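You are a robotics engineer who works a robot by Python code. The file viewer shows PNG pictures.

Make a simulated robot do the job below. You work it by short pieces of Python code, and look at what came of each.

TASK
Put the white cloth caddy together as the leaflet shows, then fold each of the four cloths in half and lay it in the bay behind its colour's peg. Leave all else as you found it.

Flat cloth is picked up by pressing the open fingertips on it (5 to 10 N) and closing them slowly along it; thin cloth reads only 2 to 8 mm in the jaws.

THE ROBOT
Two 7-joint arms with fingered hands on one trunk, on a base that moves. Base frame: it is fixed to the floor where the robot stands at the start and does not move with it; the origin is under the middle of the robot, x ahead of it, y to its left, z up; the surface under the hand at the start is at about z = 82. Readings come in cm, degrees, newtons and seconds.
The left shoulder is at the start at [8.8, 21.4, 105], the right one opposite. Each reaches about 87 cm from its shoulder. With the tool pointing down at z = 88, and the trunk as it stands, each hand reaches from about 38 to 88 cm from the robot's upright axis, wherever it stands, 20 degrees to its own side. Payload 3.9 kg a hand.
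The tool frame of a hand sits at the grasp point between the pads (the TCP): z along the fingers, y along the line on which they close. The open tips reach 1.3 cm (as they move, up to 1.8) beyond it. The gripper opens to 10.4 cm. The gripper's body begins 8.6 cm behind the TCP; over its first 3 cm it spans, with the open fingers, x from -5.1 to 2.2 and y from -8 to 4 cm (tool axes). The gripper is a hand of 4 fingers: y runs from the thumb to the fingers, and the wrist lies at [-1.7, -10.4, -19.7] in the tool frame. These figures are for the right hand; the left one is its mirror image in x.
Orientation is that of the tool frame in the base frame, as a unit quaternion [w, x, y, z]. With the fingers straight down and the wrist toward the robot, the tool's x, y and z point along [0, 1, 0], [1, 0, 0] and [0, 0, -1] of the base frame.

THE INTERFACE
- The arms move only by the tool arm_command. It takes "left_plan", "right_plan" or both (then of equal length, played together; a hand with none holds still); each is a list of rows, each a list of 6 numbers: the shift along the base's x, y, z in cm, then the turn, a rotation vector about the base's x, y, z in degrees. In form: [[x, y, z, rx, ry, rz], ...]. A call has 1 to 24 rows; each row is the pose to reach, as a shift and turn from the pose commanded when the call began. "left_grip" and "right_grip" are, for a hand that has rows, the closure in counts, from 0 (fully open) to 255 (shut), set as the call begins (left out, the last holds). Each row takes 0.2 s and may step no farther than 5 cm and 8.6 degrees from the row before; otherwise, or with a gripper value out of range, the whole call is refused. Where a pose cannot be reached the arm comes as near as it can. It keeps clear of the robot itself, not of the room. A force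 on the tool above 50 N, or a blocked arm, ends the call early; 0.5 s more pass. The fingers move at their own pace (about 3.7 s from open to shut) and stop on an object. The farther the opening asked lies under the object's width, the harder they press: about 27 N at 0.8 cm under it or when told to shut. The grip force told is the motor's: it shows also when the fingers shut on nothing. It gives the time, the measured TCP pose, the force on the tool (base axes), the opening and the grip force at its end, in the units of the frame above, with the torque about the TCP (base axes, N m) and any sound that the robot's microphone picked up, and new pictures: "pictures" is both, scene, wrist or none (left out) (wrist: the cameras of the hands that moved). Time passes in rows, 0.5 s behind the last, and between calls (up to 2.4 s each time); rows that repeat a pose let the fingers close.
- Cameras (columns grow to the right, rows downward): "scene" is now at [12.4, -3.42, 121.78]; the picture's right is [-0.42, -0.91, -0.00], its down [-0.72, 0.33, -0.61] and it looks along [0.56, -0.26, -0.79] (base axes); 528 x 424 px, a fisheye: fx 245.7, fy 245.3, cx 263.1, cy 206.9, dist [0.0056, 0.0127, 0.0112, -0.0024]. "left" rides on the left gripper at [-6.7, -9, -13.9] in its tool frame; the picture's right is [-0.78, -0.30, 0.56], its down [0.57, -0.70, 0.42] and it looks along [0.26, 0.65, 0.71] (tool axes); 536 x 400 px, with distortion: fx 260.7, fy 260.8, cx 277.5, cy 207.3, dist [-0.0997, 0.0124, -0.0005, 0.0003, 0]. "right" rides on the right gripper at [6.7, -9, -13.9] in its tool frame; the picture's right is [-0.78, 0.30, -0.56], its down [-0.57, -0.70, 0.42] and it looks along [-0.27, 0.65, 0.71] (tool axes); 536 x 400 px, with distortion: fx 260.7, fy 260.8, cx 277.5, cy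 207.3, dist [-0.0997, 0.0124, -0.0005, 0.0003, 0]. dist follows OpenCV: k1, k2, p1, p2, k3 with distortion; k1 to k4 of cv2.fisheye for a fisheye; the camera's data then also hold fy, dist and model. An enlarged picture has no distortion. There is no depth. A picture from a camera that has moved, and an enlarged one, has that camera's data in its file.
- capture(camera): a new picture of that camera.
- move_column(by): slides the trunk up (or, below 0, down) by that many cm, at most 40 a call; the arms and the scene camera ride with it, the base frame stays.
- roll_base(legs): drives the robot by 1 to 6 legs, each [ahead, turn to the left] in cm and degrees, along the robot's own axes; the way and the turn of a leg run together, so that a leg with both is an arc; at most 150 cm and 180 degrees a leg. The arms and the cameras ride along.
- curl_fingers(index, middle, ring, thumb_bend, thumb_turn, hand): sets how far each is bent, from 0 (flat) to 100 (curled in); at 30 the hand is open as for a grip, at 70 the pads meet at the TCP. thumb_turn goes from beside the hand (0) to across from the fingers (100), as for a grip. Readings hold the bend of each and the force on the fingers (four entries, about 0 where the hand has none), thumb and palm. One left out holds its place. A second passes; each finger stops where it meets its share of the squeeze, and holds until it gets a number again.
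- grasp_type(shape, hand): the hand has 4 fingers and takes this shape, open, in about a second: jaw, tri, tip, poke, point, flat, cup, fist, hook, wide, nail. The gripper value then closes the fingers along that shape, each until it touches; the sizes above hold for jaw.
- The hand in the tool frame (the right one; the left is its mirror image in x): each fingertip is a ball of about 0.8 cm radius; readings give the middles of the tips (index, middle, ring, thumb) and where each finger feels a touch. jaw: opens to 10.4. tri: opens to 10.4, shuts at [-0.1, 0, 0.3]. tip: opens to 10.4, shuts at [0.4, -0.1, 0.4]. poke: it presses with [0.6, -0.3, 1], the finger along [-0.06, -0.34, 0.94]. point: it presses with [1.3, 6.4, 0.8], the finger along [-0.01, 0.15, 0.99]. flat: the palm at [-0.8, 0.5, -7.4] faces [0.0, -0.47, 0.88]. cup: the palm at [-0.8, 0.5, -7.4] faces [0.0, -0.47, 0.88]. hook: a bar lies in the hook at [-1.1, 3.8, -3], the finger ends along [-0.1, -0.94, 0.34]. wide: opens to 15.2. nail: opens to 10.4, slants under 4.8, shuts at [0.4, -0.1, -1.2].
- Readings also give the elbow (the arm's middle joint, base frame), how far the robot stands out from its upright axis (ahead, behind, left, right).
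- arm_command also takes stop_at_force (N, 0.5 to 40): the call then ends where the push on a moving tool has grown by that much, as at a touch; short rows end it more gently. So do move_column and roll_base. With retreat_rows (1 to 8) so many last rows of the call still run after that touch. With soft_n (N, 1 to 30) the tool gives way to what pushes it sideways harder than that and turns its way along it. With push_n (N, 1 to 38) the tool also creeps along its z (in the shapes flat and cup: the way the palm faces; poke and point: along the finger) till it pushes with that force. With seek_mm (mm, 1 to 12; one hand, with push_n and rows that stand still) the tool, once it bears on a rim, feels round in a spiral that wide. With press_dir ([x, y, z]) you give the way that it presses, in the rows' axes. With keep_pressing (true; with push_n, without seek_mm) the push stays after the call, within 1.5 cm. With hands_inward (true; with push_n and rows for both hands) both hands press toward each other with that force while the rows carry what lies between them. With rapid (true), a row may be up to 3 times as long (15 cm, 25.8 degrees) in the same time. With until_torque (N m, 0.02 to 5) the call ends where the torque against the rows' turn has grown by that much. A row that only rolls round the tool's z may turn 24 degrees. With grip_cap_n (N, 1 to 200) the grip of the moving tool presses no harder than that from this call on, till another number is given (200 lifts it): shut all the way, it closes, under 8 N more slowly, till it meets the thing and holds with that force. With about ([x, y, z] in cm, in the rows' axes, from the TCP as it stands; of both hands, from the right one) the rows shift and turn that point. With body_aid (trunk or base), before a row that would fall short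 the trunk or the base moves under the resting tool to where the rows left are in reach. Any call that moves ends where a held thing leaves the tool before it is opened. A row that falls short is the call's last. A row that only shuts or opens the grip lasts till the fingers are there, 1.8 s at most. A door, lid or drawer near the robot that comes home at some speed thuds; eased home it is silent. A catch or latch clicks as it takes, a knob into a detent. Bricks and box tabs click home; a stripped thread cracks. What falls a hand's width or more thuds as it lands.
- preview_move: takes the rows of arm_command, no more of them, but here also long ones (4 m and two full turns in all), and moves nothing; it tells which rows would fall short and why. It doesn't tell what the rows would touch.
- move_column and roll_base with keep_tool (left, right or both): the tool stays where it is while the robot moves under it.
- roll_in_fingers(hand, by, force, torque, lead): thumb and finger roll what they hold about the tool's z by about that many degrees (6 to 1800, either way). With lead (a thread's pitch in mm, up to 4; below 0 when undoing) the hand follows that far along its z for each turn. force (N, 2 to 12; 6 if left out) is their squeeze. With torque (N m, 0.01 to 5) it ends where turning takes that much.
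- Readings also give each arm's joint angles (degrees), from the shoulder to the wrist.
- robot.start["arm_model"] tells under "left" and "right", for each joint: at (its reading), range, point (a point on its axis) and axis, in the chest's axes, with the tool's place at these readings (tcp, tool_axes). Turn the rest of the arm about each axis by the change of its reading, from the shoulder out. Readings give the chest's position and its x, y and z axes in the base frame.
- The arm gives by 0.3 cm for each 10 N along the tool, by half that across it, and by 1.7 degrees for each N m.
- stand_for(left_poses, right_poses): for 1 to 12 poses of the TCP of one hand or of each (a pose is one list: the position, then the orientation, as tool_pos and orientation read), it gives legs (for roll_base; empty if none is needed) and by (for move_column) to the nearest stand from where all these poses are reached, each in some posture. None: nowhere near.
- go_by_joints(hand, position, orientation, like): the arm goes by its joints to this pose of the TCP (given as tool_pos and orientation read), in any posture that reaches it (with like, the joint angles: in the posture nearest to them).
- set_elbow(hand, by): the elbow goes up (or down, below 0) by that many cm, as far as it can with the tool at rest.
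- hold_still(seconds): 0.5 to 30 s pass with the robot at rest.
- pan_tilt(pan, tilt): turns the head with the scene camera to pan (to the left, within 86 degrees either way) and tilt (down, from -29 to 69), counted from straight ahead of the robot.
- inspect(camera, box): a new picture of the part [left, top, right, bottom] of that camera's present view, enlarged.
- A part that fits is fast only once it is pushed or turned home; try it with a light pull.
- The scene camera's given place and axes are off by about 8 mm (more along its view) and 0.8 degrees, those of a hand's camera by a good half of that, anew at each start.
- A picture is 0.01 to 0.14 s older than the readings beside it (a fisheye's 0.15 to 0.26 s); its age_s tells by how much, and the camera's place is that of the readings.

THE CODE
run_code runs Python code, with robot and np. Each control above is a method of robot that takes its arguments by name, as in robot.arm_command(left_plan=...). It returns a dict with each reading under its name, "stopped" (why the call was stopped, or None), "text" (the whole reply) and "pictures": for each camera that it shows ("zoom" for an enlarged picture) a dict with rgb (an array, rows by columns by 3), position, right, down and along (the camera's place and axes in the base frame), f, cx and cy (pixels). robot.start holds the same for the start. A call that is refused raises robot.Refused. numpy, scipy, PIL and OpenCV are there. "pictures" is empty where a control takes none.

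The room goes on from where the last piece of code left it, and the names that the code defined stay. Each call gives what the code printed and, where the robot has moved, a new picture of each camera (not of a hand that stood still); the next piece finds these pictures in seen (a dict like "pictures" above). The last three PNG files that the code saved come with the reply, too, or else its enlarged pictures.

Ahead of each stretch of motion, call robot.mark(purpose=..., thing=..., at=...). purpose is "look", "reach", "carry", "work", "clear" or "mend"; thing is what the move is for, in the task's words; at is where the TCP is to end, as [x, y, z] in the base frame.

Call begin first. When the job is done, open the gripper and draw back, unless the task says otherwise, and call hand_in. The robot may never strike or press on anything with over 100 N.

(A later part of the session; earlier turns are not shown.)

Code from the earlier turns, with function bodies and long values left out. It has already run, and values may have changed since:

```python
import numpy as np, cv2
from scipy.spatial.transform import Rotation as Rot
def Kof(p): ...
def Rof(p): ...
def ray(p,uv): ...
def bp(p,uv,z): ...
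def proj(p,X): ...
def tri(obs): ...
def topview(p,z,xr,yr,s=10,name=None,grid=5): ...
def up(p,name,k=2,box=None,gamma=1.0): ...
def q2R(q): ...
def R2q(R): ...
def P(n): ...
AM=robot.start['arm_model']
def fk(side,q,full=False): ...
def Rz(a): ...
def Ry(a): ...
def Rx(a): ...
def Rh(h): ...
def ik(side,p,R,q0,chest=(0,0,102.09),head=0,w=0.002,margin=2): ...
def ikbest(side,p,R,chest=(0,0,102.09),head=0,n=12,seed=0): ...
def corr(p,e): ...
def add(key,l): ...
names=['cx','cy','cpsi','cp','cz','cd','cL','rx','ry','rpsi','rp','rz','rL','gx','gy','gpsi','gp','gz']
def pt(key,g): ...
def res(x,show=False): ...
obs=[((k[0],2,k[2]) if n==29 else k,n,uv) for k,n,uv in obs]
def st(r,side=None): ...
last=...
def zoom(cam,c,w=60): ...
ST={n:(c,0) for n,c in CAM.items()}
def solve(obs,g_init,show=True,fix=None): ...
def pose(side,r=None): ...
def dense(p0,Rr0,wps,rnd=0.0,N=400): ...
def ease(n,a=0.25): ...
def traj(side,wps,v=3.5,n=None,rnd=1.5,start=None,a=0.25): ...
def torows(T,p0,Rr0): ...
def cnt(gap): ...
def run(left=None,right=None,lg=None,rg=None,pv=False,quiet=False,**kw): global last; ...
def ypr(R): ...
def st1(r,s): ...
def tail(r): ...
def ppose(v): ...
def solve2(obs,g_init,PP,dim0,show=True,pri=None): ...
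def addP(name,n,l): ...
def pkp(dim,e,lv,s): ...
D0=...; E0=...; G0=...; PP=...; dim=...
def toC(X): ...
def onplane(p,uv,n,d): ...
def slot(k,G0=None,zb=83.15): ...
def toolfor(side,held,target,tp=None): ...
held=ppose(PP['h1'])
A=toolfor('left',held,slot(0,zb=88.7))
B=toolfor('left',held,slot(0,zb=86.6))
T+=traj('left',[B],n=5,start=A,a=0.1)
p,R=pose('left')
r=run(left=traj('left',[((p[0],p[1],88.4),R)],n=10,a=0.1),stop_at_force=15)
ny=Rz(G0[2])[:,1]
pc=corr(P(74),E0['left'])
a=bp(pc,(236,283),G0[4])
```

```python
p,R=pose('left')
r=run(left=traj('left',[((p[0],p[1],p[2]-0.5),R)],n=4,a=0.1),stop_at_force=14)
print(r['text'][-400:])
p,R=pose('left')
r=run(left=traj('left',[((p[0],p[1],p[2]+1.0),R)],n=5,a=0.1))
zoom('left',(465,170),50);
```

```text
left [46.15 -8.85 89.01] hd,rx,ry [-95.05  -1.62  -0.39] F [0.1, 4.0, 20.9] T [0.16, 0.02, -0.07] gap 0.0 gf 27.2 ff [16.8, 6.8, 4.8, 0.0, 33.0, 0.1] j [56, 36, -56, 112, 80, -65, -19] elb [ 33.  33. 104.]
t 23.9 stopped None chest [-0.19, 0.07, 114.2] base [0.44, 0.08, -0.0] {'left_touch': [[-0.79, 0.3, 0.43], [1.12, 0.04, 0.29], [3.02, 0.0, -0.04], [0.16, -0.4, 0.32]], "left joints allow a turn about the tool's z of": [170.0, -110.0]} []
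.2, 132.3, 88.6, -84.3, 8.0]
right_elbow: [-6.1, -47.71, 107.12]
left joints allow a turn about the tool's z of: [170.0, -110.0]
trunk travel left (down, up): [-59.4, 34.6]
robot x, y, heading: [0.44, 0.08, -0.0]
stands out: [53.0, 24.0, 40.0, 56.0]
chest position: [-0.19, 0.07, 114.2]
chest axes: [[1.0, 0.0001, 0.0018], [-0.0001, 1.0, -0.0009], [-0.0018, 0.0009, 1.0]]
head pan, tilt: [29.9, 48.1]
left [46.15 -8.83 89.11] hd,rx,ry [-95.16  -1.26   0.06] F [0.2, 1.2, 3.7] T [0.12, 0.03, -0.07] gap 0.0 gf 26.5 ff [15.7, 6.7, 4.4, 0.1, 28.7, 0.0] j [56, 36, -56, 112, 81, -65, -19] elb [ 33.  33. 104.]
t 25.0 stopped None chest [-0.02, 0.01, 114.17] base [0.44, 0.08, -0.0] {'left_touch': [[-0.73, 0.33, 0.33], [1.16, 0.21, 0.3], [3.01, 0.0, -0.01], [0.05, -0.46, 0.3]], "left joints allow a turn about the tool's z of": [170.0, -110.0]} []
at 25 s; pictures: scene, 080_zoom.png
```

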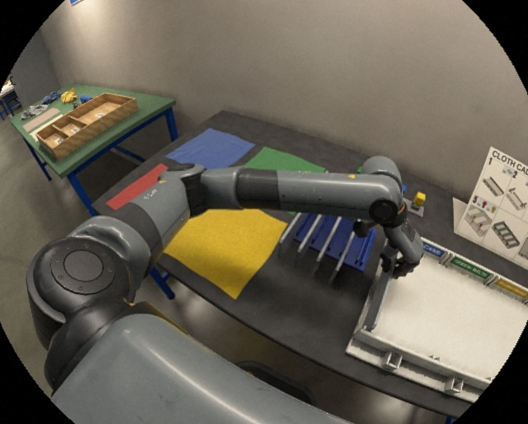

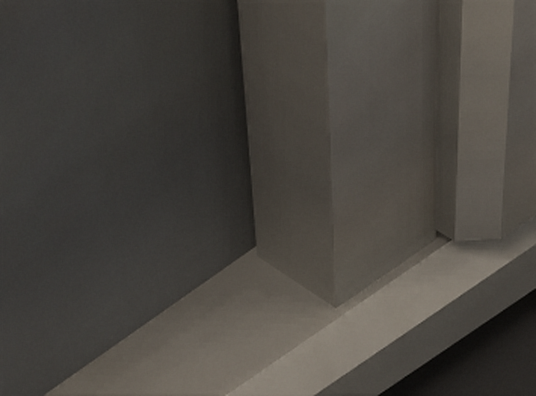

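```python
p,R=pose('left')
r=run(left=traj('left',[((p[0],p[1],p[2]+0.6),R)],n=3,a=0.1)+[(p+[0,0,0.6],R)]*2)
zoom('left',(465,170),50);
```

```text
left [46.19 -8.82 89.5 ] hd,rx,ry [-95.04  -1.25   0.17] F [0.3, -0.3, -1.3] T [0.09, 0.03, -0.09] gap 0.0 gf 27.0 ff [15.1, 6.8, 4.7, 0.1, 26.6, 0.1] j [57, 36, -56, 112, 81, -66, -18] elb [ 33.  33. 104.]
t 26.1 stopped None chest [0.03, -0.03, 114.19] base [0.44, 0.08, -0.0] {'left_mean force': [0.18, -0.15, -1.27], 'left_touch': [[-0.84, 0.35, 0.41], [1.14, 0.23, 0.43], [2.98, 0.09, -0.04], [0.09, -0.43, 0.29]], 'right_mean force': [-0.1, 0.15, 0.05], "left joints allow a turn about the tool's z of": [170.0, -110.0]} []
at 26 s; pictures: scene, left, 083_zoom.png
```

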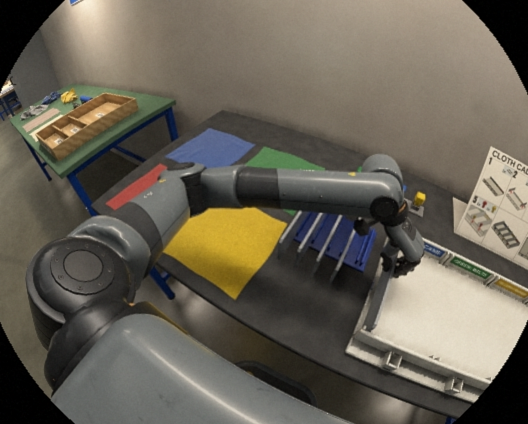

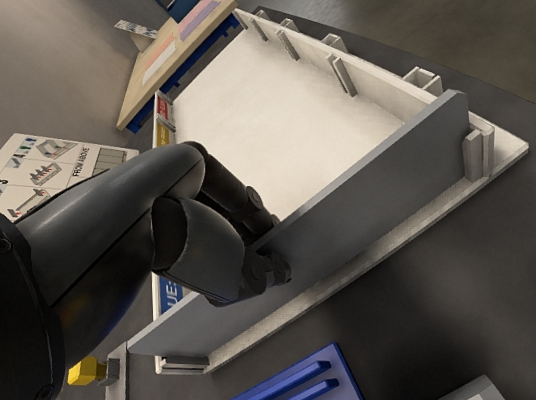

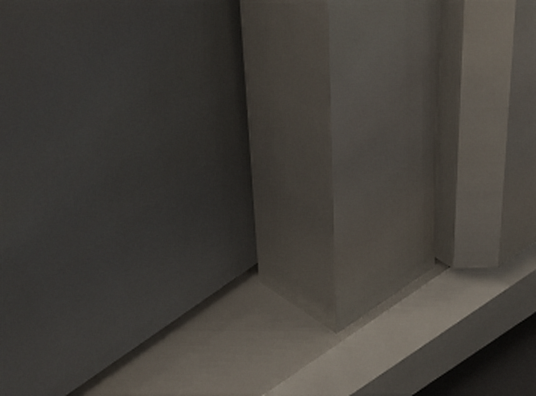

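```python
p,R=pose('left')
r=run(left=traj('left',[((p[0],p[1],p[2]-2.3),R)],n=8,a=0.1),stop_at_force=36)
print([l for l in r['text'].split('\n') if 'sound' in l or 'click' in l]); print(r['left_fingertips'])
zoom('left',(465,170),50);
```

```text
left [46.16 -8.85 88.99] hd,rx,ry [-94.94  -1.86  -0.61] F [0.4, 5.6, 31.0] T [0.14, 0.05, -0.07] gap 0.0 gf 26.9 ff [17.1, 7.4, 4.4, 0.1, 35.8, 0.0] j [56, 36, -56, 112, 80, -65, -19] elb [ 33.  33. 104.]
t 27.9 stopped None chest [-0.29, 0.16, 114.22] base [0.44, 0.08, -0.0] {'left_touch': [[-0.82, 0.22, 0.39], [1.04, 0.09, 0.32], [3.02, 0.02, 0.03], [0.1, -0.41, 0.27]], "left joints allow a turn about the tool's z of": [160.0, -110.0]} []
[]
[[-0.68, 0.68, 0.35], [1.16, 0.73, 0.28], [3.0, 0.6, 0.01], [0.05, -0.88, 0.37]]
at 28 s; pictures: scene, left, 086_zoom.png
```

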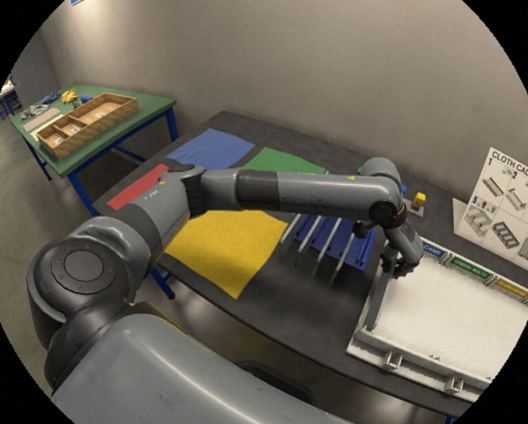

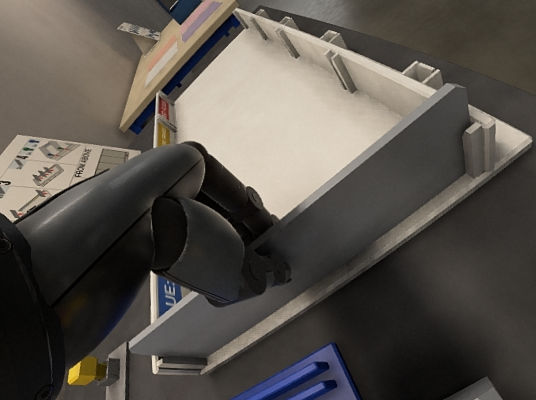

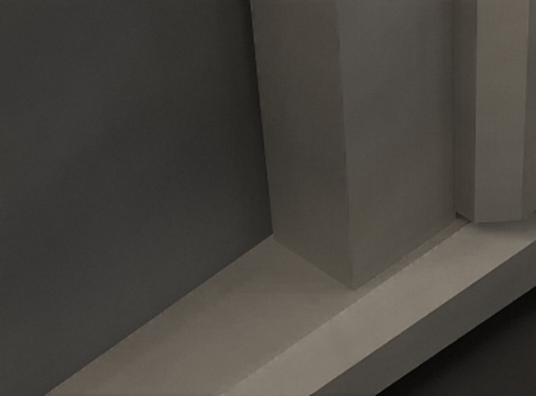

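```python
p,R=pose('left')
r=run(left=traj('left',[((p[0],p[1],p[2]+2.2),R)],n=5,a=0.1)+[(p+[0,0,2.2],R)]*2)
```

```text
left [46.18 -8.83 89.4 ] hd,rx,ry [-95.04  -1.14   0.05] F [-0.1, -0.5, -1.3] T [0.12, 0.0, -0.06] gap 0.0 gf 26.9 ff [15.6, 6.9, 4.3, 0.1, 27.3, 0.1] j [57, 36, -56, 112, 81, -66, -18] elb [ 33.  33. 104.]
t 29.4 stopped None chest [0.01, -0.01, 114.18] base [0.44, 0.08, -0.0] {'left_mean force': [0.2, -0.29, -1.25], 'left_touch': [[-0.78, 0.27, 0.42], [1.05, 0.18, 0.32], [2.96, 0.04, -0.06], [0.06, -0.35, 0.25]], 'right_mean force': [-0.1, 0.02, 0.2], "left joints allow a turn about the tool's z of": [170.0, -110.0]} []
at 29 s; pictures: scene, left
```

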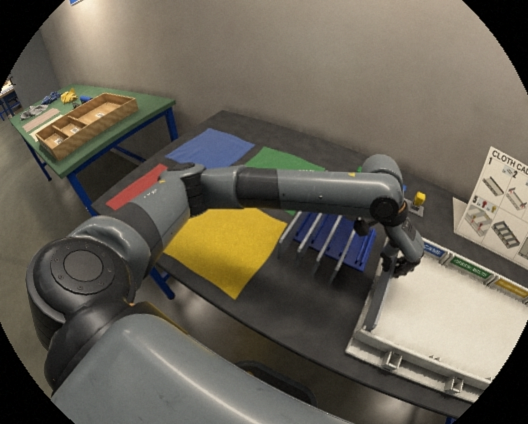

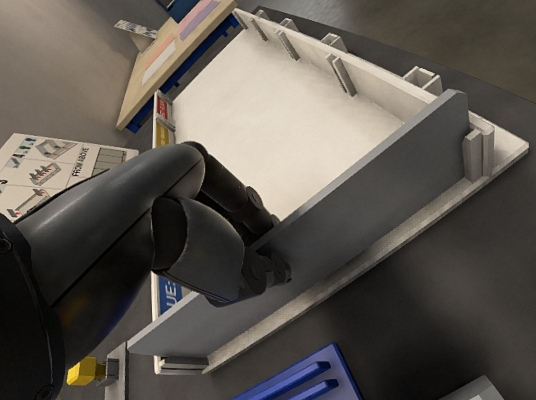

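```python
p,R=pose('left')
r=run(left=traj('left',[((p[0],p[1],p[2]-0.5),R)],n=2,a=0.1))
p,R=pose('left')
TL=[(p,R)]*3+traj('left',[((p[0],p[1],97),R),((52,12,101),Rh(-91)),((54,38,101),Rh(-80))],n=21,rnd=3)
c1=(pt(('pan',0,1),G0)+pt(('pan',0,-1),G0))/2; print(c1)
TR=[pose('right')]*3+traj('right',[((50,-15,103),Rh(50)),((55.1,15.95,100),Rh(88.8)),((55.1,15.95,92.8),Rh(88.8))],n=31,rnd=3)
r=run(left=TL,right=TR,pv=True)
```

```text
left [46.18 -8.83 89.13] hd,rx,ry [-95.04  -1.25   0.17] F [0.9, 0.9, 3.1] T [0.06, 0.03, -0.06] gap 0.0 gf 27.0 ff [15.8, 6.8, 4.4, 0.1, 28.3, 0.0] j [56, 36, -56, 112, 81, -66, -19] elb [ 33.  33. 104.]
t 30.2 stopped None chest [-0.04, 0.01, 114.2] base [0.44, 0.08, -0.0] {'left_touch': [[-0.79, 0.35, 0.39], [1.1, 0.19, 0.27], [2.98, 0.03, 0.02], [0.06, -0.33, 0.32]], "left joints allow a turn about the tool's z of": [170.0, -110.0]} []
[55.04 15.83 90.24]
every row is in reach
left fingertips at the last pose, as now bent (base frame): [[53.4, 37.2, 100.4], [55.2, 37.5, 100.4], [57.0, 37.9, 100.8], [53.8, 38.9, 100.5]]
right fingertips at the last pose, as now bent (base frame): [[54.0, 21.9, 92.5], [56.3, 21.9, 92.4], [58.7, 21.9, 92.8], [55.0, 9.9, 92.7]]
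at 30 s; pictures: scene
```

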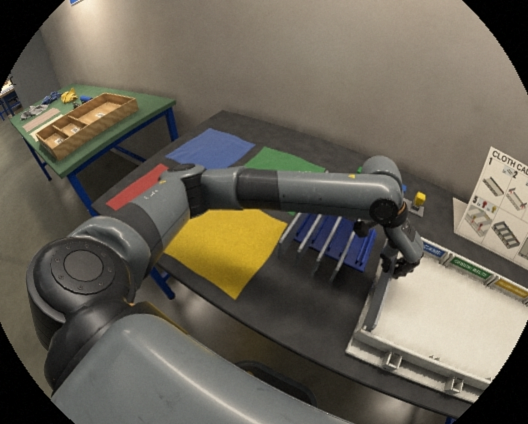

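```python
p,R=pose('left')
TL=[(p,R)]*2+traj('left',[((p[0],p[1],98),R),((52,12,101),Rh(-91)),((54,38,101),Rh(-80))],n=16,rnd=2.5,a=0.2)
TR=traj('right',[((50,-15,103),Rh(50)),((55.1,15.95,100),Rh(88.8)),((55.1,15.95,92.8),Rh(88.8))],n=24,rnd=2.5,a=0.3)
print([round(float(np.linalg.norm(TL[min(i,17)][0]-TR[i][0]))) for i in range(24)]); print(np.array([t[0] for t in TL[:9]]))
robot.mark(purpose='reach',thing='second end wall',at=[55.1,15.9,88.5])
r=run(left=TL,right=TR,lg=cnt(2.2),rg=cnt(2.2))
S=robot.capture(camera='scene')['pictures']['scene']
zoom('scene',proj(S,pose('right')[0])[0],60); zoom('right',(60,150),110); zoom('right',(375,340),90);
```

```text
[45, 43, 41, 37, 34, 32, 32, 32, 32, 32, 33, 33, 33, 33, 33, 33, 32, 30, 26, 24, 23, 23, 23, 24]
[[ 46.18  -8.83  89.13]
 [ 46.18  -8.83  89.13]
 [ 46.18  -8.83  90.76]
 [ 46.19  -8.79  93.6 ]
 [ 46.39  -8.08  96.86]
 [ 47.15  -5.37  98.41]
 [ 48.19  -1.64  99.03]
 [ 49.25   2.17  99.58]
 [ 50.32   5.99 100.13]]
left [ 54.02  37.96 100.78] hd,rx,ry [-80.24  -0.22  -0.13] F [0.3, -0.5, -0.4] T [0.04, 0.04, -0.02] gap 2.18 gf 0.1 ff [0.0, 0.0, 0.0, 0.1, 0.0, 0.0] j [38, 78, -16, 89, 117, -92, -60] elb [ 20.  49. 113.]
right [55.14 16.   92.69] hd,rx,ry [89.08  0.23  0.23] F [0.0, 0.1, 0.2] T [-0.02, 0.01, 0.0] gap 2.28 gf 0.0 ff [0.1, 0.0, 0.0, 0.0, 0.0, 0.0] j [68, 18, -52, 83, 79, -70, -21] elb [ 36. -23. 106.]
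t 37.0 stopped None chest [0.02, 0.02, 114.16] base [0.44, 0.08, -0.0] {"left joints allow a turn about the tool's z of": [120.0, -220.0], "right joints allow a turn about the tool's z of": [150.0, -50.0]} []
at 37 s; pictures: scene, right, left, 095_zoom.png, 096_zoom.png, 097_zoom.png
```

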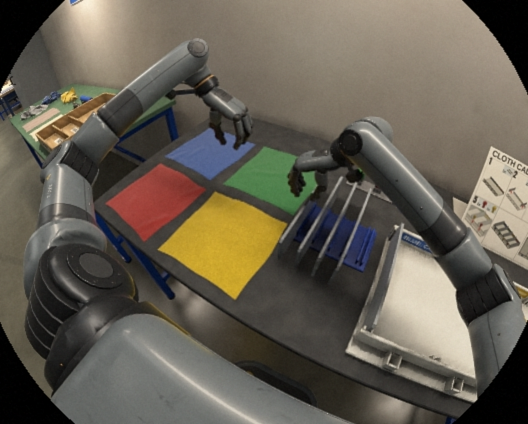

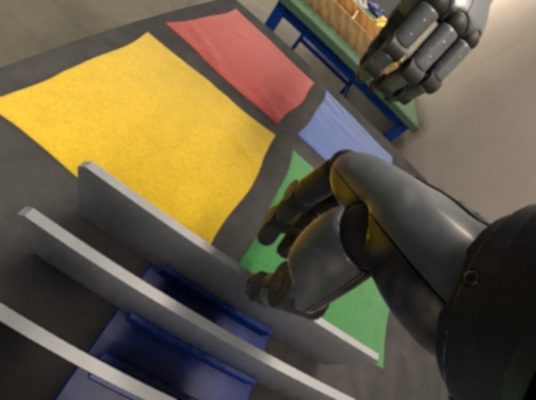

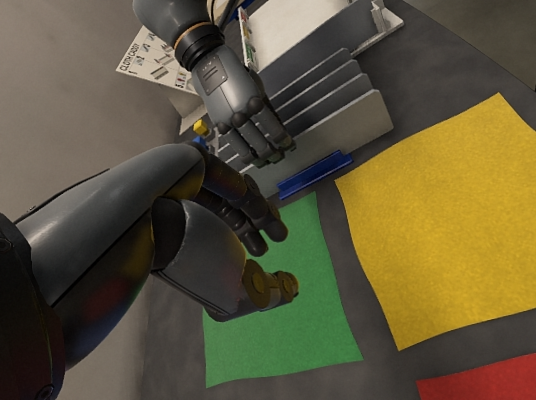

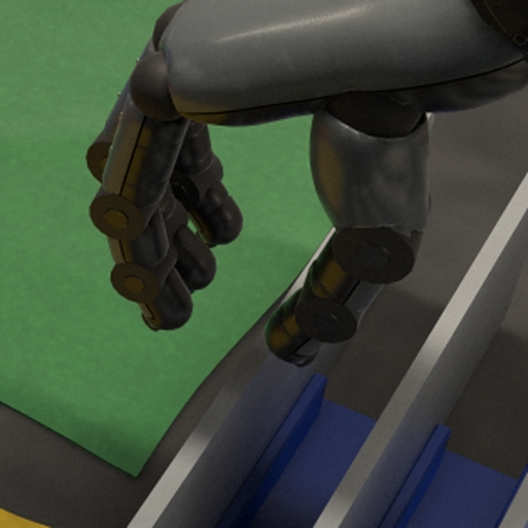

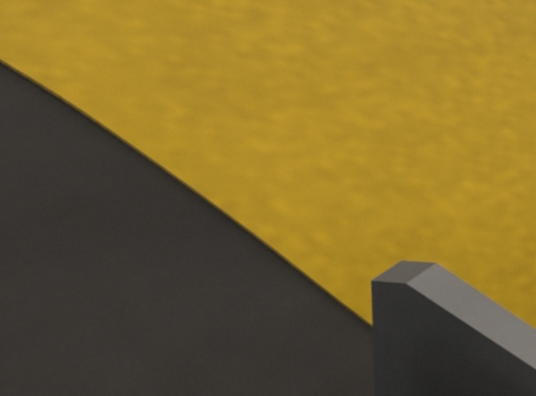

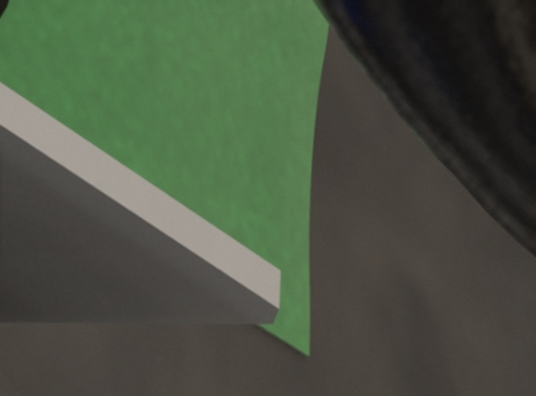

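```python
pz=corr(P(95),E0['scene']+D0[('scene',2)])
p,R=pose('right'); print([p+R@t for t in np.array(last['right_fingertips'])])
print('thumb',bp(pz,(293,336),92.36),'index',bp(pz,(166,305),92.28),'middle',bp(pz,(192,266),92.25))
print('panel1',bp(pz,[(205,437),(150,515),(326,240)],90.4)); print('panel2',bp(pz,[(430,350),(345,508)],90.4))
a=corr(P(96),E0['right']); b=corr(P(97),E0['right'])
print(bp(a,[(406,283),(436,264)],90.4),bp(b,[(279,307),(280,270)],90.4))
# lean of panel 1
print(onplane(a,[(372,281),(374,390)],np.array([1.,0,0]),bp(a,(406,283),90.4)[0]-0.6))
```

```text
[array([54.41, 17.79, 92.3 ]), array([56.26, 17.87, 92.34]), array([58.28, 17.83, 92.62]), array([55.11, 14.1 , 92.37])]
thumb [54.3  14.7  92.36] index [53.63 18.55 92.28] middle [55.63 18.59 92.25]
panel1 [[50.98 15.81 90.4 ]
 [47.43 15.94 90.4 ]
 [60.89 15.93 90.4 ]]
panel2 [[57.86 11.26 90.4 ]
 [50.54 11.2  90.4 ]]
[[41.74 15.13 90.4 ]
 [41.78 15.69 90.4 ]] [[68.86 13.99 90.4 ]
 [68.87 14.56 90.4 ]]
[[41.14 15.19 89.73]
 [41.14 15.14 86.08]]
at 37 s; pictures: none, as the robot has not moved
```

```python
robot.mark(purpose='reach',thing='second end wall',at=[55.5,15.15,88.2])
r=run(right=traj('right',[((55.5,15.25,91.6),Rh(88.3)),((55.5,15.3,88.2),Rh(88.3))],n=7,rnd=0.3),stop_at_force=6)
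if not r['stopped']:
    r=run(right=traj('right',[((55.5,15.12,88.2),Rh(88.3))],n=2)+[(np.array((55.5,15.12,88.2)),Rh(88.3))]*3,rg=255)
    print(r['right_fingertips'])
zoom('right',(75,130),110); zoom('right',(395,335),90);
```

```text
right [55.46 15.24 88.23] hd,rx,ry [88.17 -0.35 -0.11] F [-0.1, 0.1, 0.0] T [-0.01, 0.0, 0.0] gap 2.28 gf 0.0 ff [0.1, 0.1, 0.0, 0.0, 0.0, 0.0] j [64, 18, -54, 82, 76, -67, -22] elb [ 36. -23. 104.]
t 39.5 stopped None chest [0.01, 0.03, 114.16] base [0.44, 0.08, -0.0] {"right joints allow a turn about the tool's z of": [150.0, -50.0]} []
right [55.54 15.17 88.22] hd,rx,ry [88.17  0.12  0.23] F [-0.2, 0.2, 0.1] T [0.01, -0.01, 0.05] gap 0.1 gf 27.1 ff [5.0, 3.5, 2.2, 0.1, 10.5, 0.0] j [64, 18, -54, 82, 76, -67, -23] elb [ 36. -23. 104.]
t 40.9 stopped None chest [0.01, 0.03, 114.16] base [0.44, 0.08, -0.0] {'left_mean force': [0.29, -0.49, -0.36], 'right_mean force': [-0.15, 0.16, 0.54], 'right_touch': [[0.76, 0.22, 0.39], [-1.14, 0.17, 0.35], [-3.06, 0.12, -0.06], [-0.03, -0.52, 0.3]], "right joints allow a turn about the tool's z of": [150.0, -50.0]} []
[[0.65, 0.63, 0.36], [-1.12, 0.69, 0.44], [-2.97, 0.7, 0.02], [0.05, -1.16, 0.31]]
at 41 s; pictures: scene, right, 101_zoom.png, 102_zoom.png
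```

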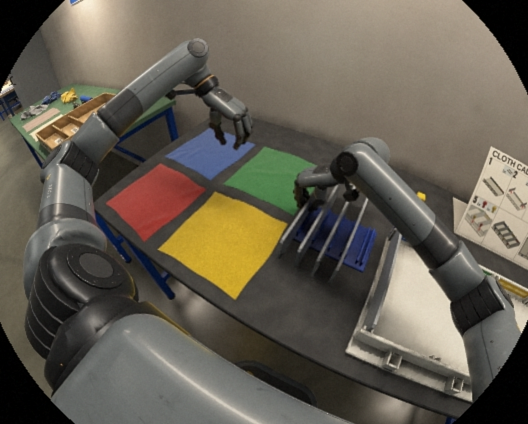

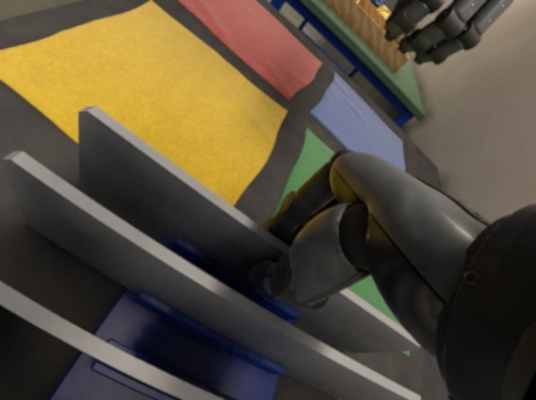

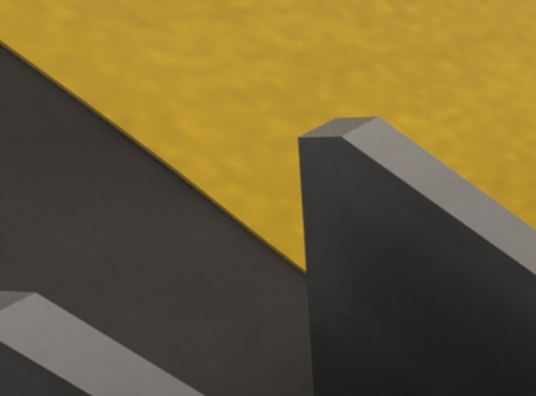

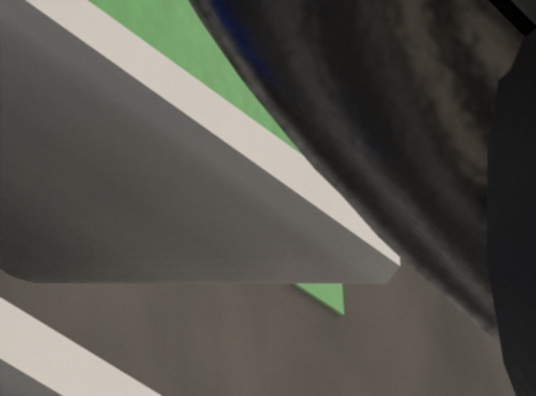

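```python
p,R=pose('right'); s4=slot(4)[0]; print(s4)
T=traj('right',[((p[0],p[1],100),R),((53,-12,100),Rh(35)),((50,-45,100),Rh(-30)),((s4[0],s4[1],99),Rh(-86.8)),((s4[0],s4[1],95.3),Rh(-86.8))],n=36,rnd=1.5,a=0.15)
def chk(side,T,q=None):
    q=np.array(q if q is not None else last[side+'_joint angles']); ch=np.array(last['chest position']); hd=last['robot x, y, heading'][2]; rg=np.array(AM[side]['range'])
    for i,(p,R) in enumerate(T):
        q,e=ik(side,p,R,q,chest=ch,head=hd)
        if i%4==3 or i==len(T)-1: print(i,p,np.round(q).astype(int),round(e,2))
chk('right',T)
rw=np.array(torows(T,*pose('right'))); print(np.linalg.norm(np.diff(rw[:,:3],axis=0),axis=1).max(), max(np.degrees(Rot.from_matrix(T[i+1][1]@T[i][1].T).magnitude()) for i in range(len(T)-1)))
print(np.array([t[0] for t in T[:7]]))
r=run(right=T,pv=True)
```

```text
[ 44.81 -76.06  83.15]
3 [55.54 15.16 97.05] [ 71  19 -49  84  81 -74 -19] 0.0
7 [ 54.61   5.25 100.  ] [ 61  36 -43 107  73 -77   4] 0.0
11 [ 53.44  -7.25 100.  ] [ 47  54 -34 125  65 -79  23] 0.0
15 [ 52.3  -19.71 100.  ] [ 29  69 -19 134  61 -80  38] 0.0
19 [ 51.17 -32.13 100.  ] [  8  74   1 133  57 -83  48] 0.0
23 [ 50.01 -44.57  99.99] [ -3  73  14 126  50 -88  55] 0.0
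27 [ 47.85 -57.89  99.59] [ -7  73  20 112  44 -91  62] 0.0
31 [ 45.61 -71.26  99.15] [  1  77  13  88  41 -90  69] 0.0
35 [ 44.81 -76.06  95.3 ] [  7  76   5  75  38 -86  72] 0.0
3.39225323356392 6.1158244622352305
[[ 55.54  15.17  89.44]
 [ 55.54  15.17  91.33]
 [ 55.54  15.17  93.87]
 [ 55.54  15.16  97.05]
 [ 55.46  14.32  99.66]
 [ 55.2   11.5  100.  ]
 [ 54.9    8.37 100.  ]]
every row is in reach
right fingertips at the last pose, as now bent (base frame): [[45.5, -76.8, 94.9], [43.7, -76.9, 94.9], [41.8, -77.0, 95.3], [44.7, -75.0, 95.0]]
at 41 s; pictures: scene
```

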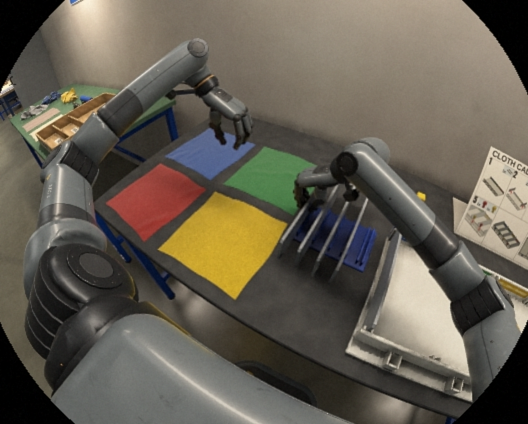

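```python
TL=[pose('left')]*18+traj('left',[((54.9,2.15,100),Rh(-91.2)),((54.9,2.15,92.6),Rh(-91.2))],n=18,rnd=2.5)
robot.mark(purpose='carry',thing='second end wall',at=[44.8,-76.1,88.9])
r=run(right=T,left=TL)
print(r['right_fingertips'])
r=robot.pan_tilt(pan=-42,tilt=50); last=r
```

```text
left [54.89  2.2  92.6 ] hd,rx,ry [-90.8    0.46   0.34] F [0.3, -0.9, 0.0] T [0.12, 0.03, -0.04] gap 2.18 gf 0.0 ff [0.0, 0.0, 0.0, 0.0, 0.1, 0.0] j [56, 44, -44, 102, 92, -75, -32] elb [ 32.  37. 106.]
right [ 44.86 -76.02  95.28] hd,rx,ry [-86.91  -0.11  -0.35] F [-0.2, 0.3, -0.9] T [0.0, -0.02, 0.01] gap 0.0 gf 26.7 ff [15.1, 7.4, 2.9, 0.1, 25.4, 0.0] j [4, 81, 2, 77, 44, -83, 76] elb [ 11. -51. 110.]
t 50.0 stopped None chest [0.05, -0.03, 114.25] base [0.44, 0.08, -0.0] {'right_touch': [[0.78, 0.3, 0.46], [-1.09, 0.08, 0.38], [-2.91, -0.14, -0.01], [-0.06, -0.46, 0.34]], "left joints allow a turn about the tool's z of": [150.0, -180.0], "right joints allow a turn about the tool's z of": [50.0, -100.0]} []
[[0.65, 0.63, 0.36], [-1.13, 0.63, 0.45], [-2.9, 0.47, -0.07], [-0.07, -0.88, 0.27]]
at 52 s; pictures: scene, right, left
```

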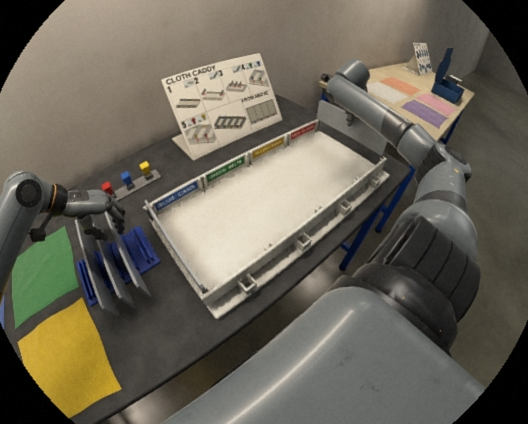

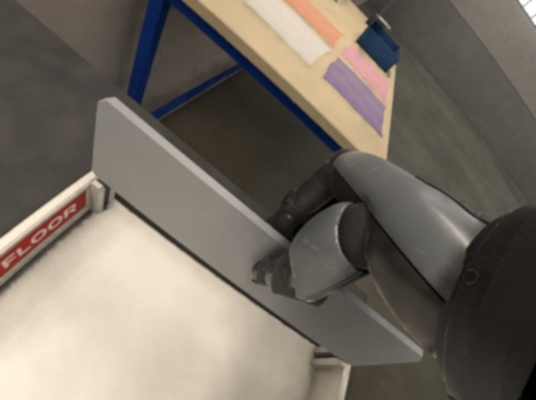

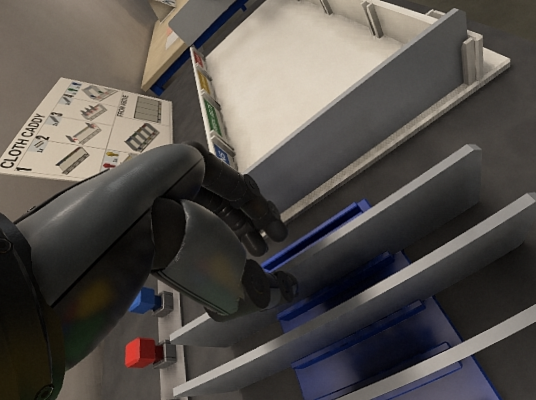

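```python
zoom('right',(105,120),70); zoom('right',(100,190),70); zoom('right',(368,355),120);
```

```text
at 52 s; pictures: 110_zoom.png, 111_zoom.png, 112_zoom.png
```

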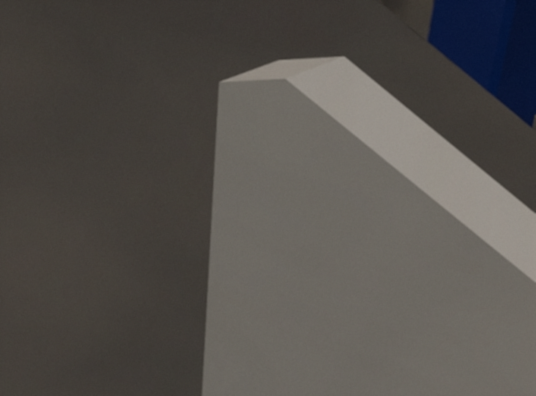

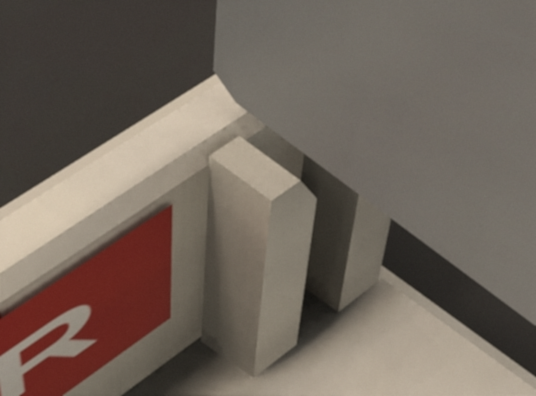

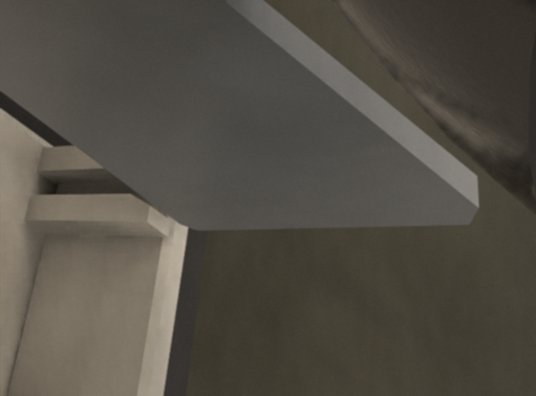

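```python
zoom('scene',(318,118),45); zoom('scene',(380,155),45); zoom('right',(335,360),60);
```

```text
at 52 s; pictures: 113_zoom.png, 114_zoom.png, 115_zoom.png
```

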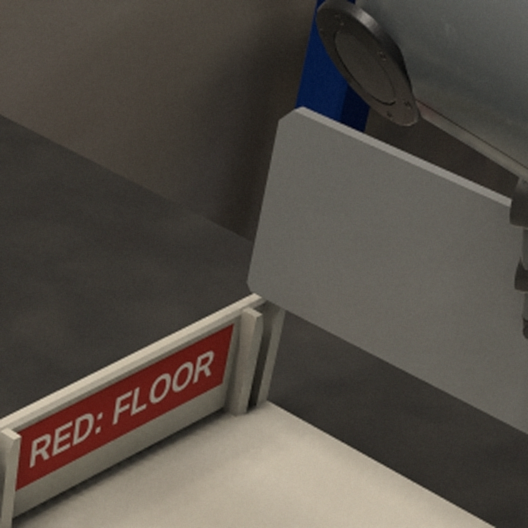

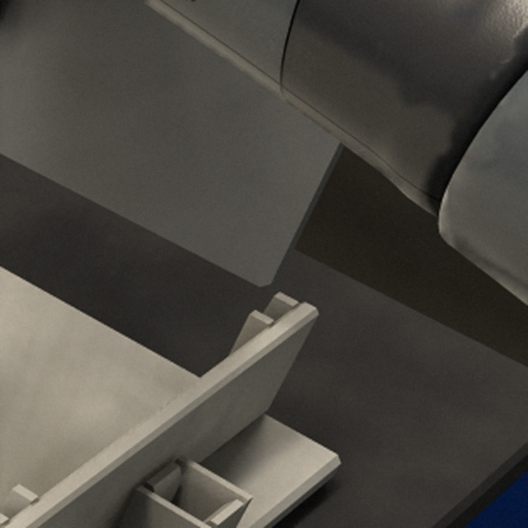

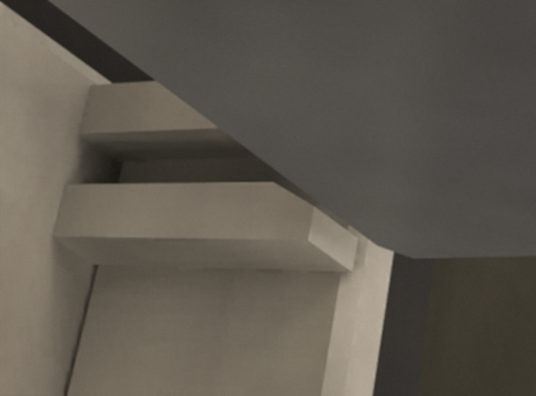

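```python
_pt0=pt
RK={'to':(-.42,1.06,0),'ti':(-.42,.665,0),'sh':(-.42,.36,-.78),'wo':(.40,1.06,0),'wi':(.40,.665,0),'bo':(-.42,1.06,-4.9),'bi':(-.42,.36,-4.9)}
def pt(key,g):
    if key[0]=='R':
        _,e,k,s_,kind=key; a=RK[kind]
        return np.array([g[0],g[1],g[4]])+Rz(g[2])@[e*(g[6]+a[0]),-g[3]*k+s_*a[1],a[2]]
    return _pt0(key,g)
def addR(n,e,k,s_,d):
    for kind,uv in d.items(): obs.append((('R',e,k,s_,kind),n,np.array(uv,float)))
import inspect as _i
# ribs count as precise points too
_s=solve2.__code__
for n in (110,111,112,115): ST[n]=('right',2)
for n in (113,114): ST[n]=('scene',3)
addP('h2',110,[((1,3,1),(286,79)),((1,3,-1),(345,57)),((1,2,1),(219,81)),((1,2,-1),(280,60))])
addP('h2',111,[((1,1,1),(213,67)),((1,0,1),(235,102))])
addR(111,1,4,1,dict(to=(272,201),ti=(301,179),sh=(316,198),wo=(209,157),wi=(238,136),bo=(255,376),bi=(297,344))); addR(111,1,4,-1,dict(bi=(339,313),bo=(378,282)))
addP('h2',112,[((-1,3,1),(479,207)),((-1,3,-1),(477,176)),((-1,2,1),(469,224))])
addP('h2',115,[((-1,1,1),(413,257)),((-1,0,1),(376,245))])
addR(115,-1,4,1,dict(to=(308,239),ti=(313,207),sh=(274,182),wo=(353,271),bo=(53,236),bi=(66,185))); addR(115,-1,4,-1,dict(bi=(80,135),bo=(91,87)))
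addP('h2',113,[((1,3,1),(295,110)),((1,2,1),(280,119)),((1,1,1),(247,281)),((1,0,1),(251,291))])
add(('b',4,1),[(113,(251,312))]); add(('b',3,-1),[(113,(10,433))])
addP('h2',114,[((-1,0,1),(262,286)),((-1,1,1),(271,284))])
add(('f',4,1),[(114,(261,318))]); add(('f',4,-1),[(114,(286,299))]); add(('f',3,-1),[(114,(25,494))])
PP['h2']=np.array([44.8,-76,89.5,0,0,-1.])
E0,G0,dim,PP,D0=solve2(obs,G0,PP,dim)
print(slot(4,zb=G0[4]-4.9)[0])
```

```text
('b', 1, 1) 11 [-0.03  0.09]
('b', 1, -1) 18 [ 0.03 -0.11]
('f', 0, -1) 12 [ 0.09 -0.08]
('peg', 2) 33 [0.15 0.27]
{'scene': array([-0.29, -0.22,  0.19,  0.17,  0.28, -0.53]), 'left': array([ 0.28,  0.07, -0.04, -0.06, -0.28, -0.03]), 'right': array([ 0.  ,  0.23, -0.47,  0.44,  0.06, -0.36])}
{('left', 0): array([ 0.38,  0.03, -0.12,  0.17, -0.21, -0.2 ]), ('left', 1): array([ 0.  ,  0.05,  0.17, -0.11, -0.1 ,  0.11]), ('left', 3): array([-0.2 , -0.03, -0.07, -0.1 ,  0.11,  0.07]), ('right', 0): array([ 0.03,  0.15, -0.09,  0.11,  0.33,  0.17]), ('right', 2): array([-0.03, -0.  , -0.07,  0.19, -0.29, -0.42]), ('scene', 0): array([ 0.01, -0.01, -0.05, -0.06,  0.17, -0.25]), ('scene', 1): array([ 0.01,  0.  ,  0.03, -0.06, -0.01,  0.16]), ('scene', 2): array([-0.01,  0.  ,  0.01,  0.06, -0.08,  0.09]), ('scene', 3): array([-0.01,  0.  ,  0.01,  0.06, -0.07, -0.01])}
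[('cx', 45.91, 0.1), ('cy', -8.8, 0.09), ('cpsi', -1.14, 0.11), ('cp', 16.85, 0.04), ('cz', 88.02, 0.22), ('cd', 0.85, 0.0), ('cL', 14.27, 0.03), ('rx', 55.06, 0.13), ('ry', 15.75, 0.13), ('rpsi', -1.42, 0.14), ('rp', 4.55, 0.02), ('rz', 90.18, 0.23), ('rL', 14.02, 0.05), ('gx', 78.81, 0.22), ('gy', 5.92, 0.16), ('gpsi', -0.73, 0.38), ('gp', 6.94, 0.03), ('gz', 87.95, 0.24)]
dim [29.08  8.01  0.6   0.6 ] [0.07 0.02 0.01 0.01]
rack5 [54.53 -2.35 82.4   0.3  -0.08 -1.45] [0.12 0.11 0.23 0.15 0.14 0.13]
h1 [45.81 -8.63 89.45  1.27 -0.03  3.34] [0.1  0.09 0.23 0.12 0.18 0.13]
h2 [ 45.01 -75.63  89.04   1.72   0.98  -1.99] [0.17 0.19 0.22 0.23 0.11 0.16]
[ 44.57 -76.2   83.12]
at 52 s; pictures: none, as the robot has not moved
```

```python
ZF=G0[4]-4.9
def enter(side,name,k,depth=1.5):
    global SEAT
    held=ppose(PP[name]); zt=G0[4]
    A=toolfor(side,held,slot(k,zb=zt+0.55)); B=toolfor(side,held,slot(k,zb=zt-depth)); SEAT=toolfor(side,held,slot(k,zb=zt-4.9))
    print('above',A[0],ypr(A[1]),'seat',SEAT[0])
    T=traj(side,[A],n=3); T+=traj(side,[B],n=5,start=A,a=0.1)
    return run(**{side:T},stop_at_force=4)
r=enter('right','h2',4)
zoom('right',(100,170),90); zoom('right',(345,360),80);
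```

```text
above [ 44.32 -76.4   94.82] [-86.06  -1.84  -1.29] seat [ 44.32 -76.4   89.37]
right [ 44.25 -76.44  92.81] hd,rx,ry [-86.12  -1.79  -1.32] F [-0.2, -0.2, -0.8] T [0.01, -0.01, -0.03] gap 0.0 gf 27.3 ff [16.7, 7.3, 2.4, 0.0, 26.2, 0.0] j [-1, 80, 3, 79, 42, -79, 78] elb [ 10. -51. 109.]
t 53.8 stopped None chest [0.04, -0.05, 114.21] base [0.44, 0.08, -0.0] {'right_touch': [[0.89, 0.31, 0.29], [-1.11, 0.18, 0.47], [-2.95, -0.14, 0.09], [-0.14, -0.48, 0.29]], "right joints allow a turn about the tool's z of": [60.0, -100.0]} []
at 54 s; pictures: scene, right, 117_zoom.png, 118_zoom.png
```

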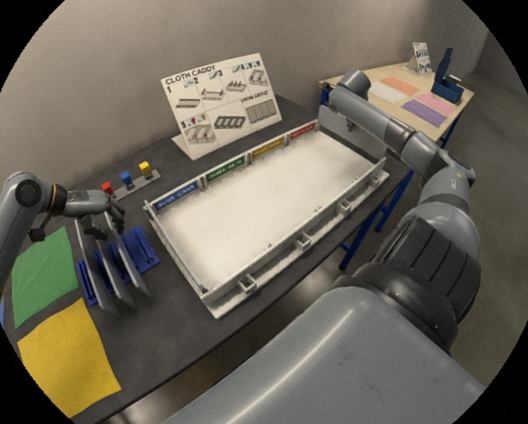

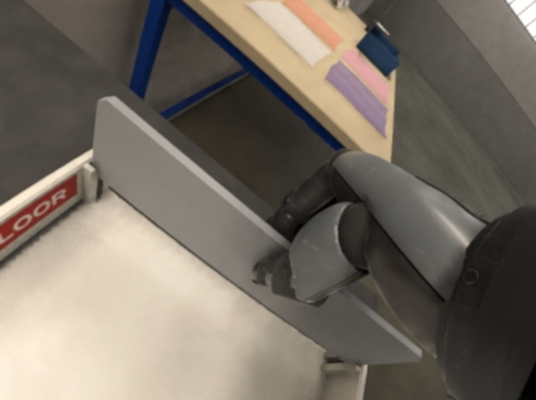

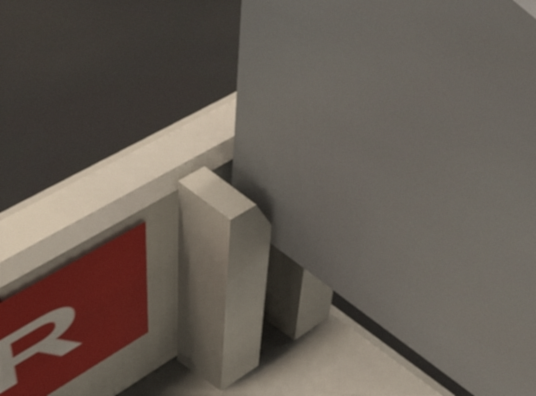

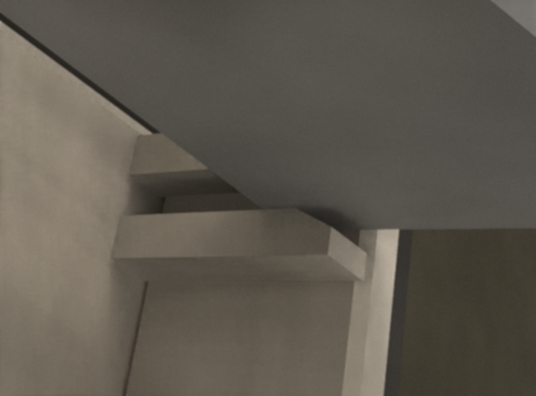

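```python
def seat(side,over=0.6):
    p,R=pose(side)
    return run(**{side:traj(side,[((p[0],p[1],SEAT[0][2]-over),R)],n=9,a=0.1)},stop_at_force=15)
robot.mark(purpose='work',thing='second end wall',at=[44.3,-76.4,89.3])
r=seat('right')
zoom('right',(95,155),90); zoom('left',(470,165),70); zoom('left',(185,340),60);
```

```text
right [ 44.26 -76.47  89.23] hd,rx,ry [-86.13  -2.02  -1.44] F [0.1, -3.7, 5.6] T [0.0, 0.05, 0.0] gap 0.0 gf 27.2 ff [18.0, 8.7, 3.7, 0.0, 26.3, 0.1] j [-1, 77, 0, 77, 39, -76, 80] elb [ 10. -50. 108.]
t 56.0 stopped None chest [-0.04, 0.01, 114.22] base [0.44, 0.08, -0.0] {'right_touch': [[0.82, 0.3, 0.41], [-1.07, 0.14, 0.36], [-2.89, -0.13, 0.0], [-0.15, -0.45, 0.31]], "right joints allow a turn about the tool's z of": [60.0, -100.0]} []
at 56 s; pictures: scene, right, 121_zoom.png, 122_zoom.png, 123_zoom.png
```

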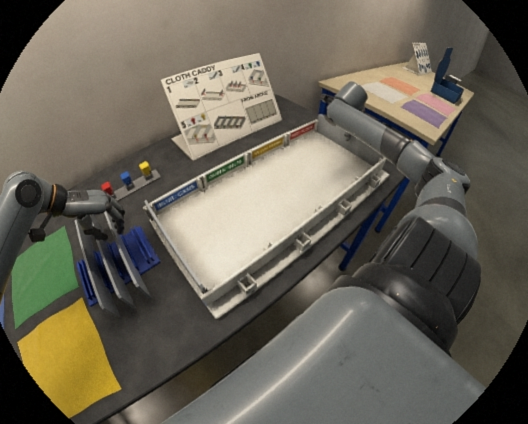

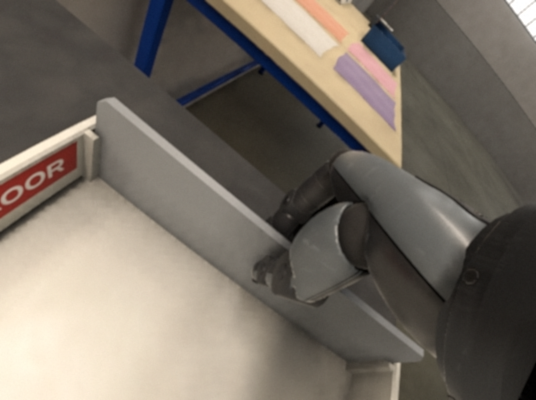

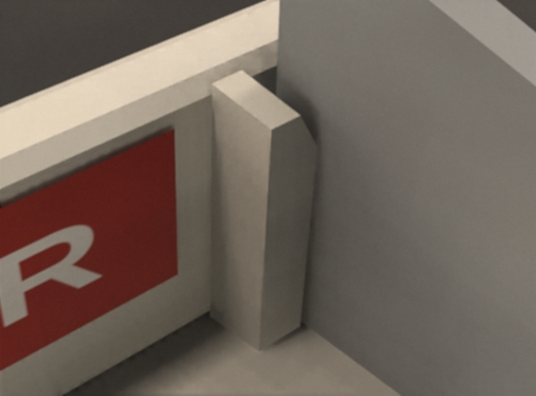

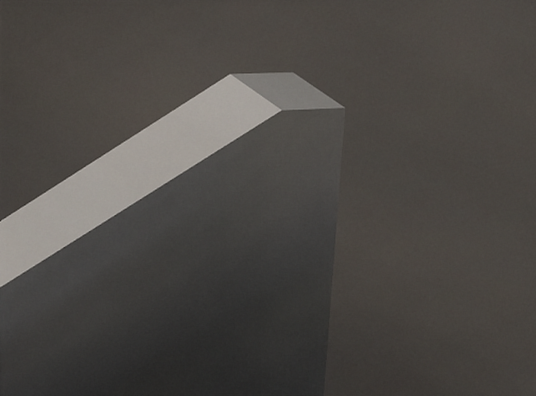

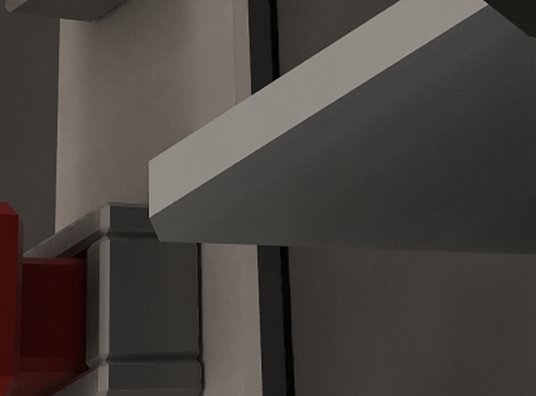

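```python
def topfit(cam,na,nb,near,far):
    a=corr(P(na),E0[cam]); b=corr(P(nb),E0[cam]); z=90.4
    for i in range(5):
        A=bp(a,near,z).mean(0); B=bp(b,far,z).mean(0); h=a['position'][2]-z
        z=a['position'][2]-h*(dim[0]-1.2)/np.linalg.norm(A-B)
    print('centre',(A+B)/2,'yaw',np.degrees(np.arctan2(B[1]-A[1],B[0]-A[0]))); return (A+B)/2
c=topfit('left',122,123,[(281,110),(231,74)],[(150,217),(149,162)])
```

```text
centre [54.56  2.15 90.6 ] yaw -1.48972278395451
at 56 s; pictures: none, as the robot has not moved
```

```python
robot.mark(purpose='reach',thing='first divider',at=[54.7,2.1,88.5])
p,R=pose('right')
TR=[(p+[0,0,0.3],R)]*3+traj('right',[(p+[0,0,3.0],R)],n=4,start=(p+[0,0,0.3],R))
TL=traj('left',[((54.75,1.98,90.8),Rh(-91.3)),((54.75,1.98,88.55),Rh(-91.3))],n=7)
r=run(left=TL,right=TR,rg=cnt(2.2),stop_at_force=6)
if not r['stopped']:
    g=(np.array((54.75,2.12,88.55)),Rh(-91.3)); p,R=pose('right')
    r=run(left=traj('left',[g],n=2)+[g]*4,right=traj('right',[((p[0],p[1],99),R),((46,-70,101),Rh(-75))],n=6,rnd=2),lg=255)
```

```text
left [54.81  1.98 88.57] hd,rx,ry [-91.26  -0.    -0.11] F [0.1, -1.0, 0.0] T [0.14, 0.0, -0.01] gap 2.18 gf 0.0 ff [0.0, 0.1, 0.1, 0.0, 0.1, 0.1] j [54, 44, -48, 101, 90, -71, -35] elb [ 31.  37. 104.]
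right [ 44.26 -76.33  91.81] hd,rx,ry [-86.01  -1.67  -1.43] F [-0.2, 0.2, 0.1] T [-0.01, -0.03, 0.0] gap 2.31 gf 0.1 ff [0.0, 0.0, 0.0, 0.1, 0.1, 0.0] j [-1, 78, 3, 79, 41, -78, 79] elb [ 10. -51. 108.]
t 58.3 stopped None chest [0.01, -0.01, 114.14] base [0.44, 0.08, -0.0] {"left joints allow a turn about the tool's z of": [150.0, -180.0], "right joints allow a turn about the tool's z of": [60.0, -100.0]} []
left [54.72  2.1  88.47] hd,rx,ry [-91.49  -0.    -0.11] F [-0.4, -1.4, -0.2] T [0.06, 0.05, -0.09] gap 0.0 gf 27.2 ff [15.2, 6.4, 4.8, 0.0, 25.7, 0.1] j [53, 44, -48, 101, 90, -71, -35] elb [ 31.  37. 104.]
right [ 46.   -70.07 100.96] hd,rx,ry [-75.18  -0.17   0.44] F [-0.2, 0.3, 0.2] T [-0.01, -0.03, 0.01] gap 2.31 gf 0.1 ff [0.0, 0.0, 0.0, 0.1, 0.0, 0.0] j [-4, 85, 13, 90, 49, -88, 71] elb [  9. -51. 112.]
t 60.0 stopped None chest [0.03, -0.02, 114.11] base [0.44, 0.08, -0.0] {'left_touch': [[-0.73, 0.25, 0.43], [1.1, 0.11, 0.39], [2.97, 0.16, 0.09], [0.03, -0.41, 0.27]], "left joints allow a turn about the tool's z of": [150.0, -180.0], "right joints allow a turn about the tool's z of": [90.0, -110.0]} []
at 60 s; pictures: scene, right, left
```

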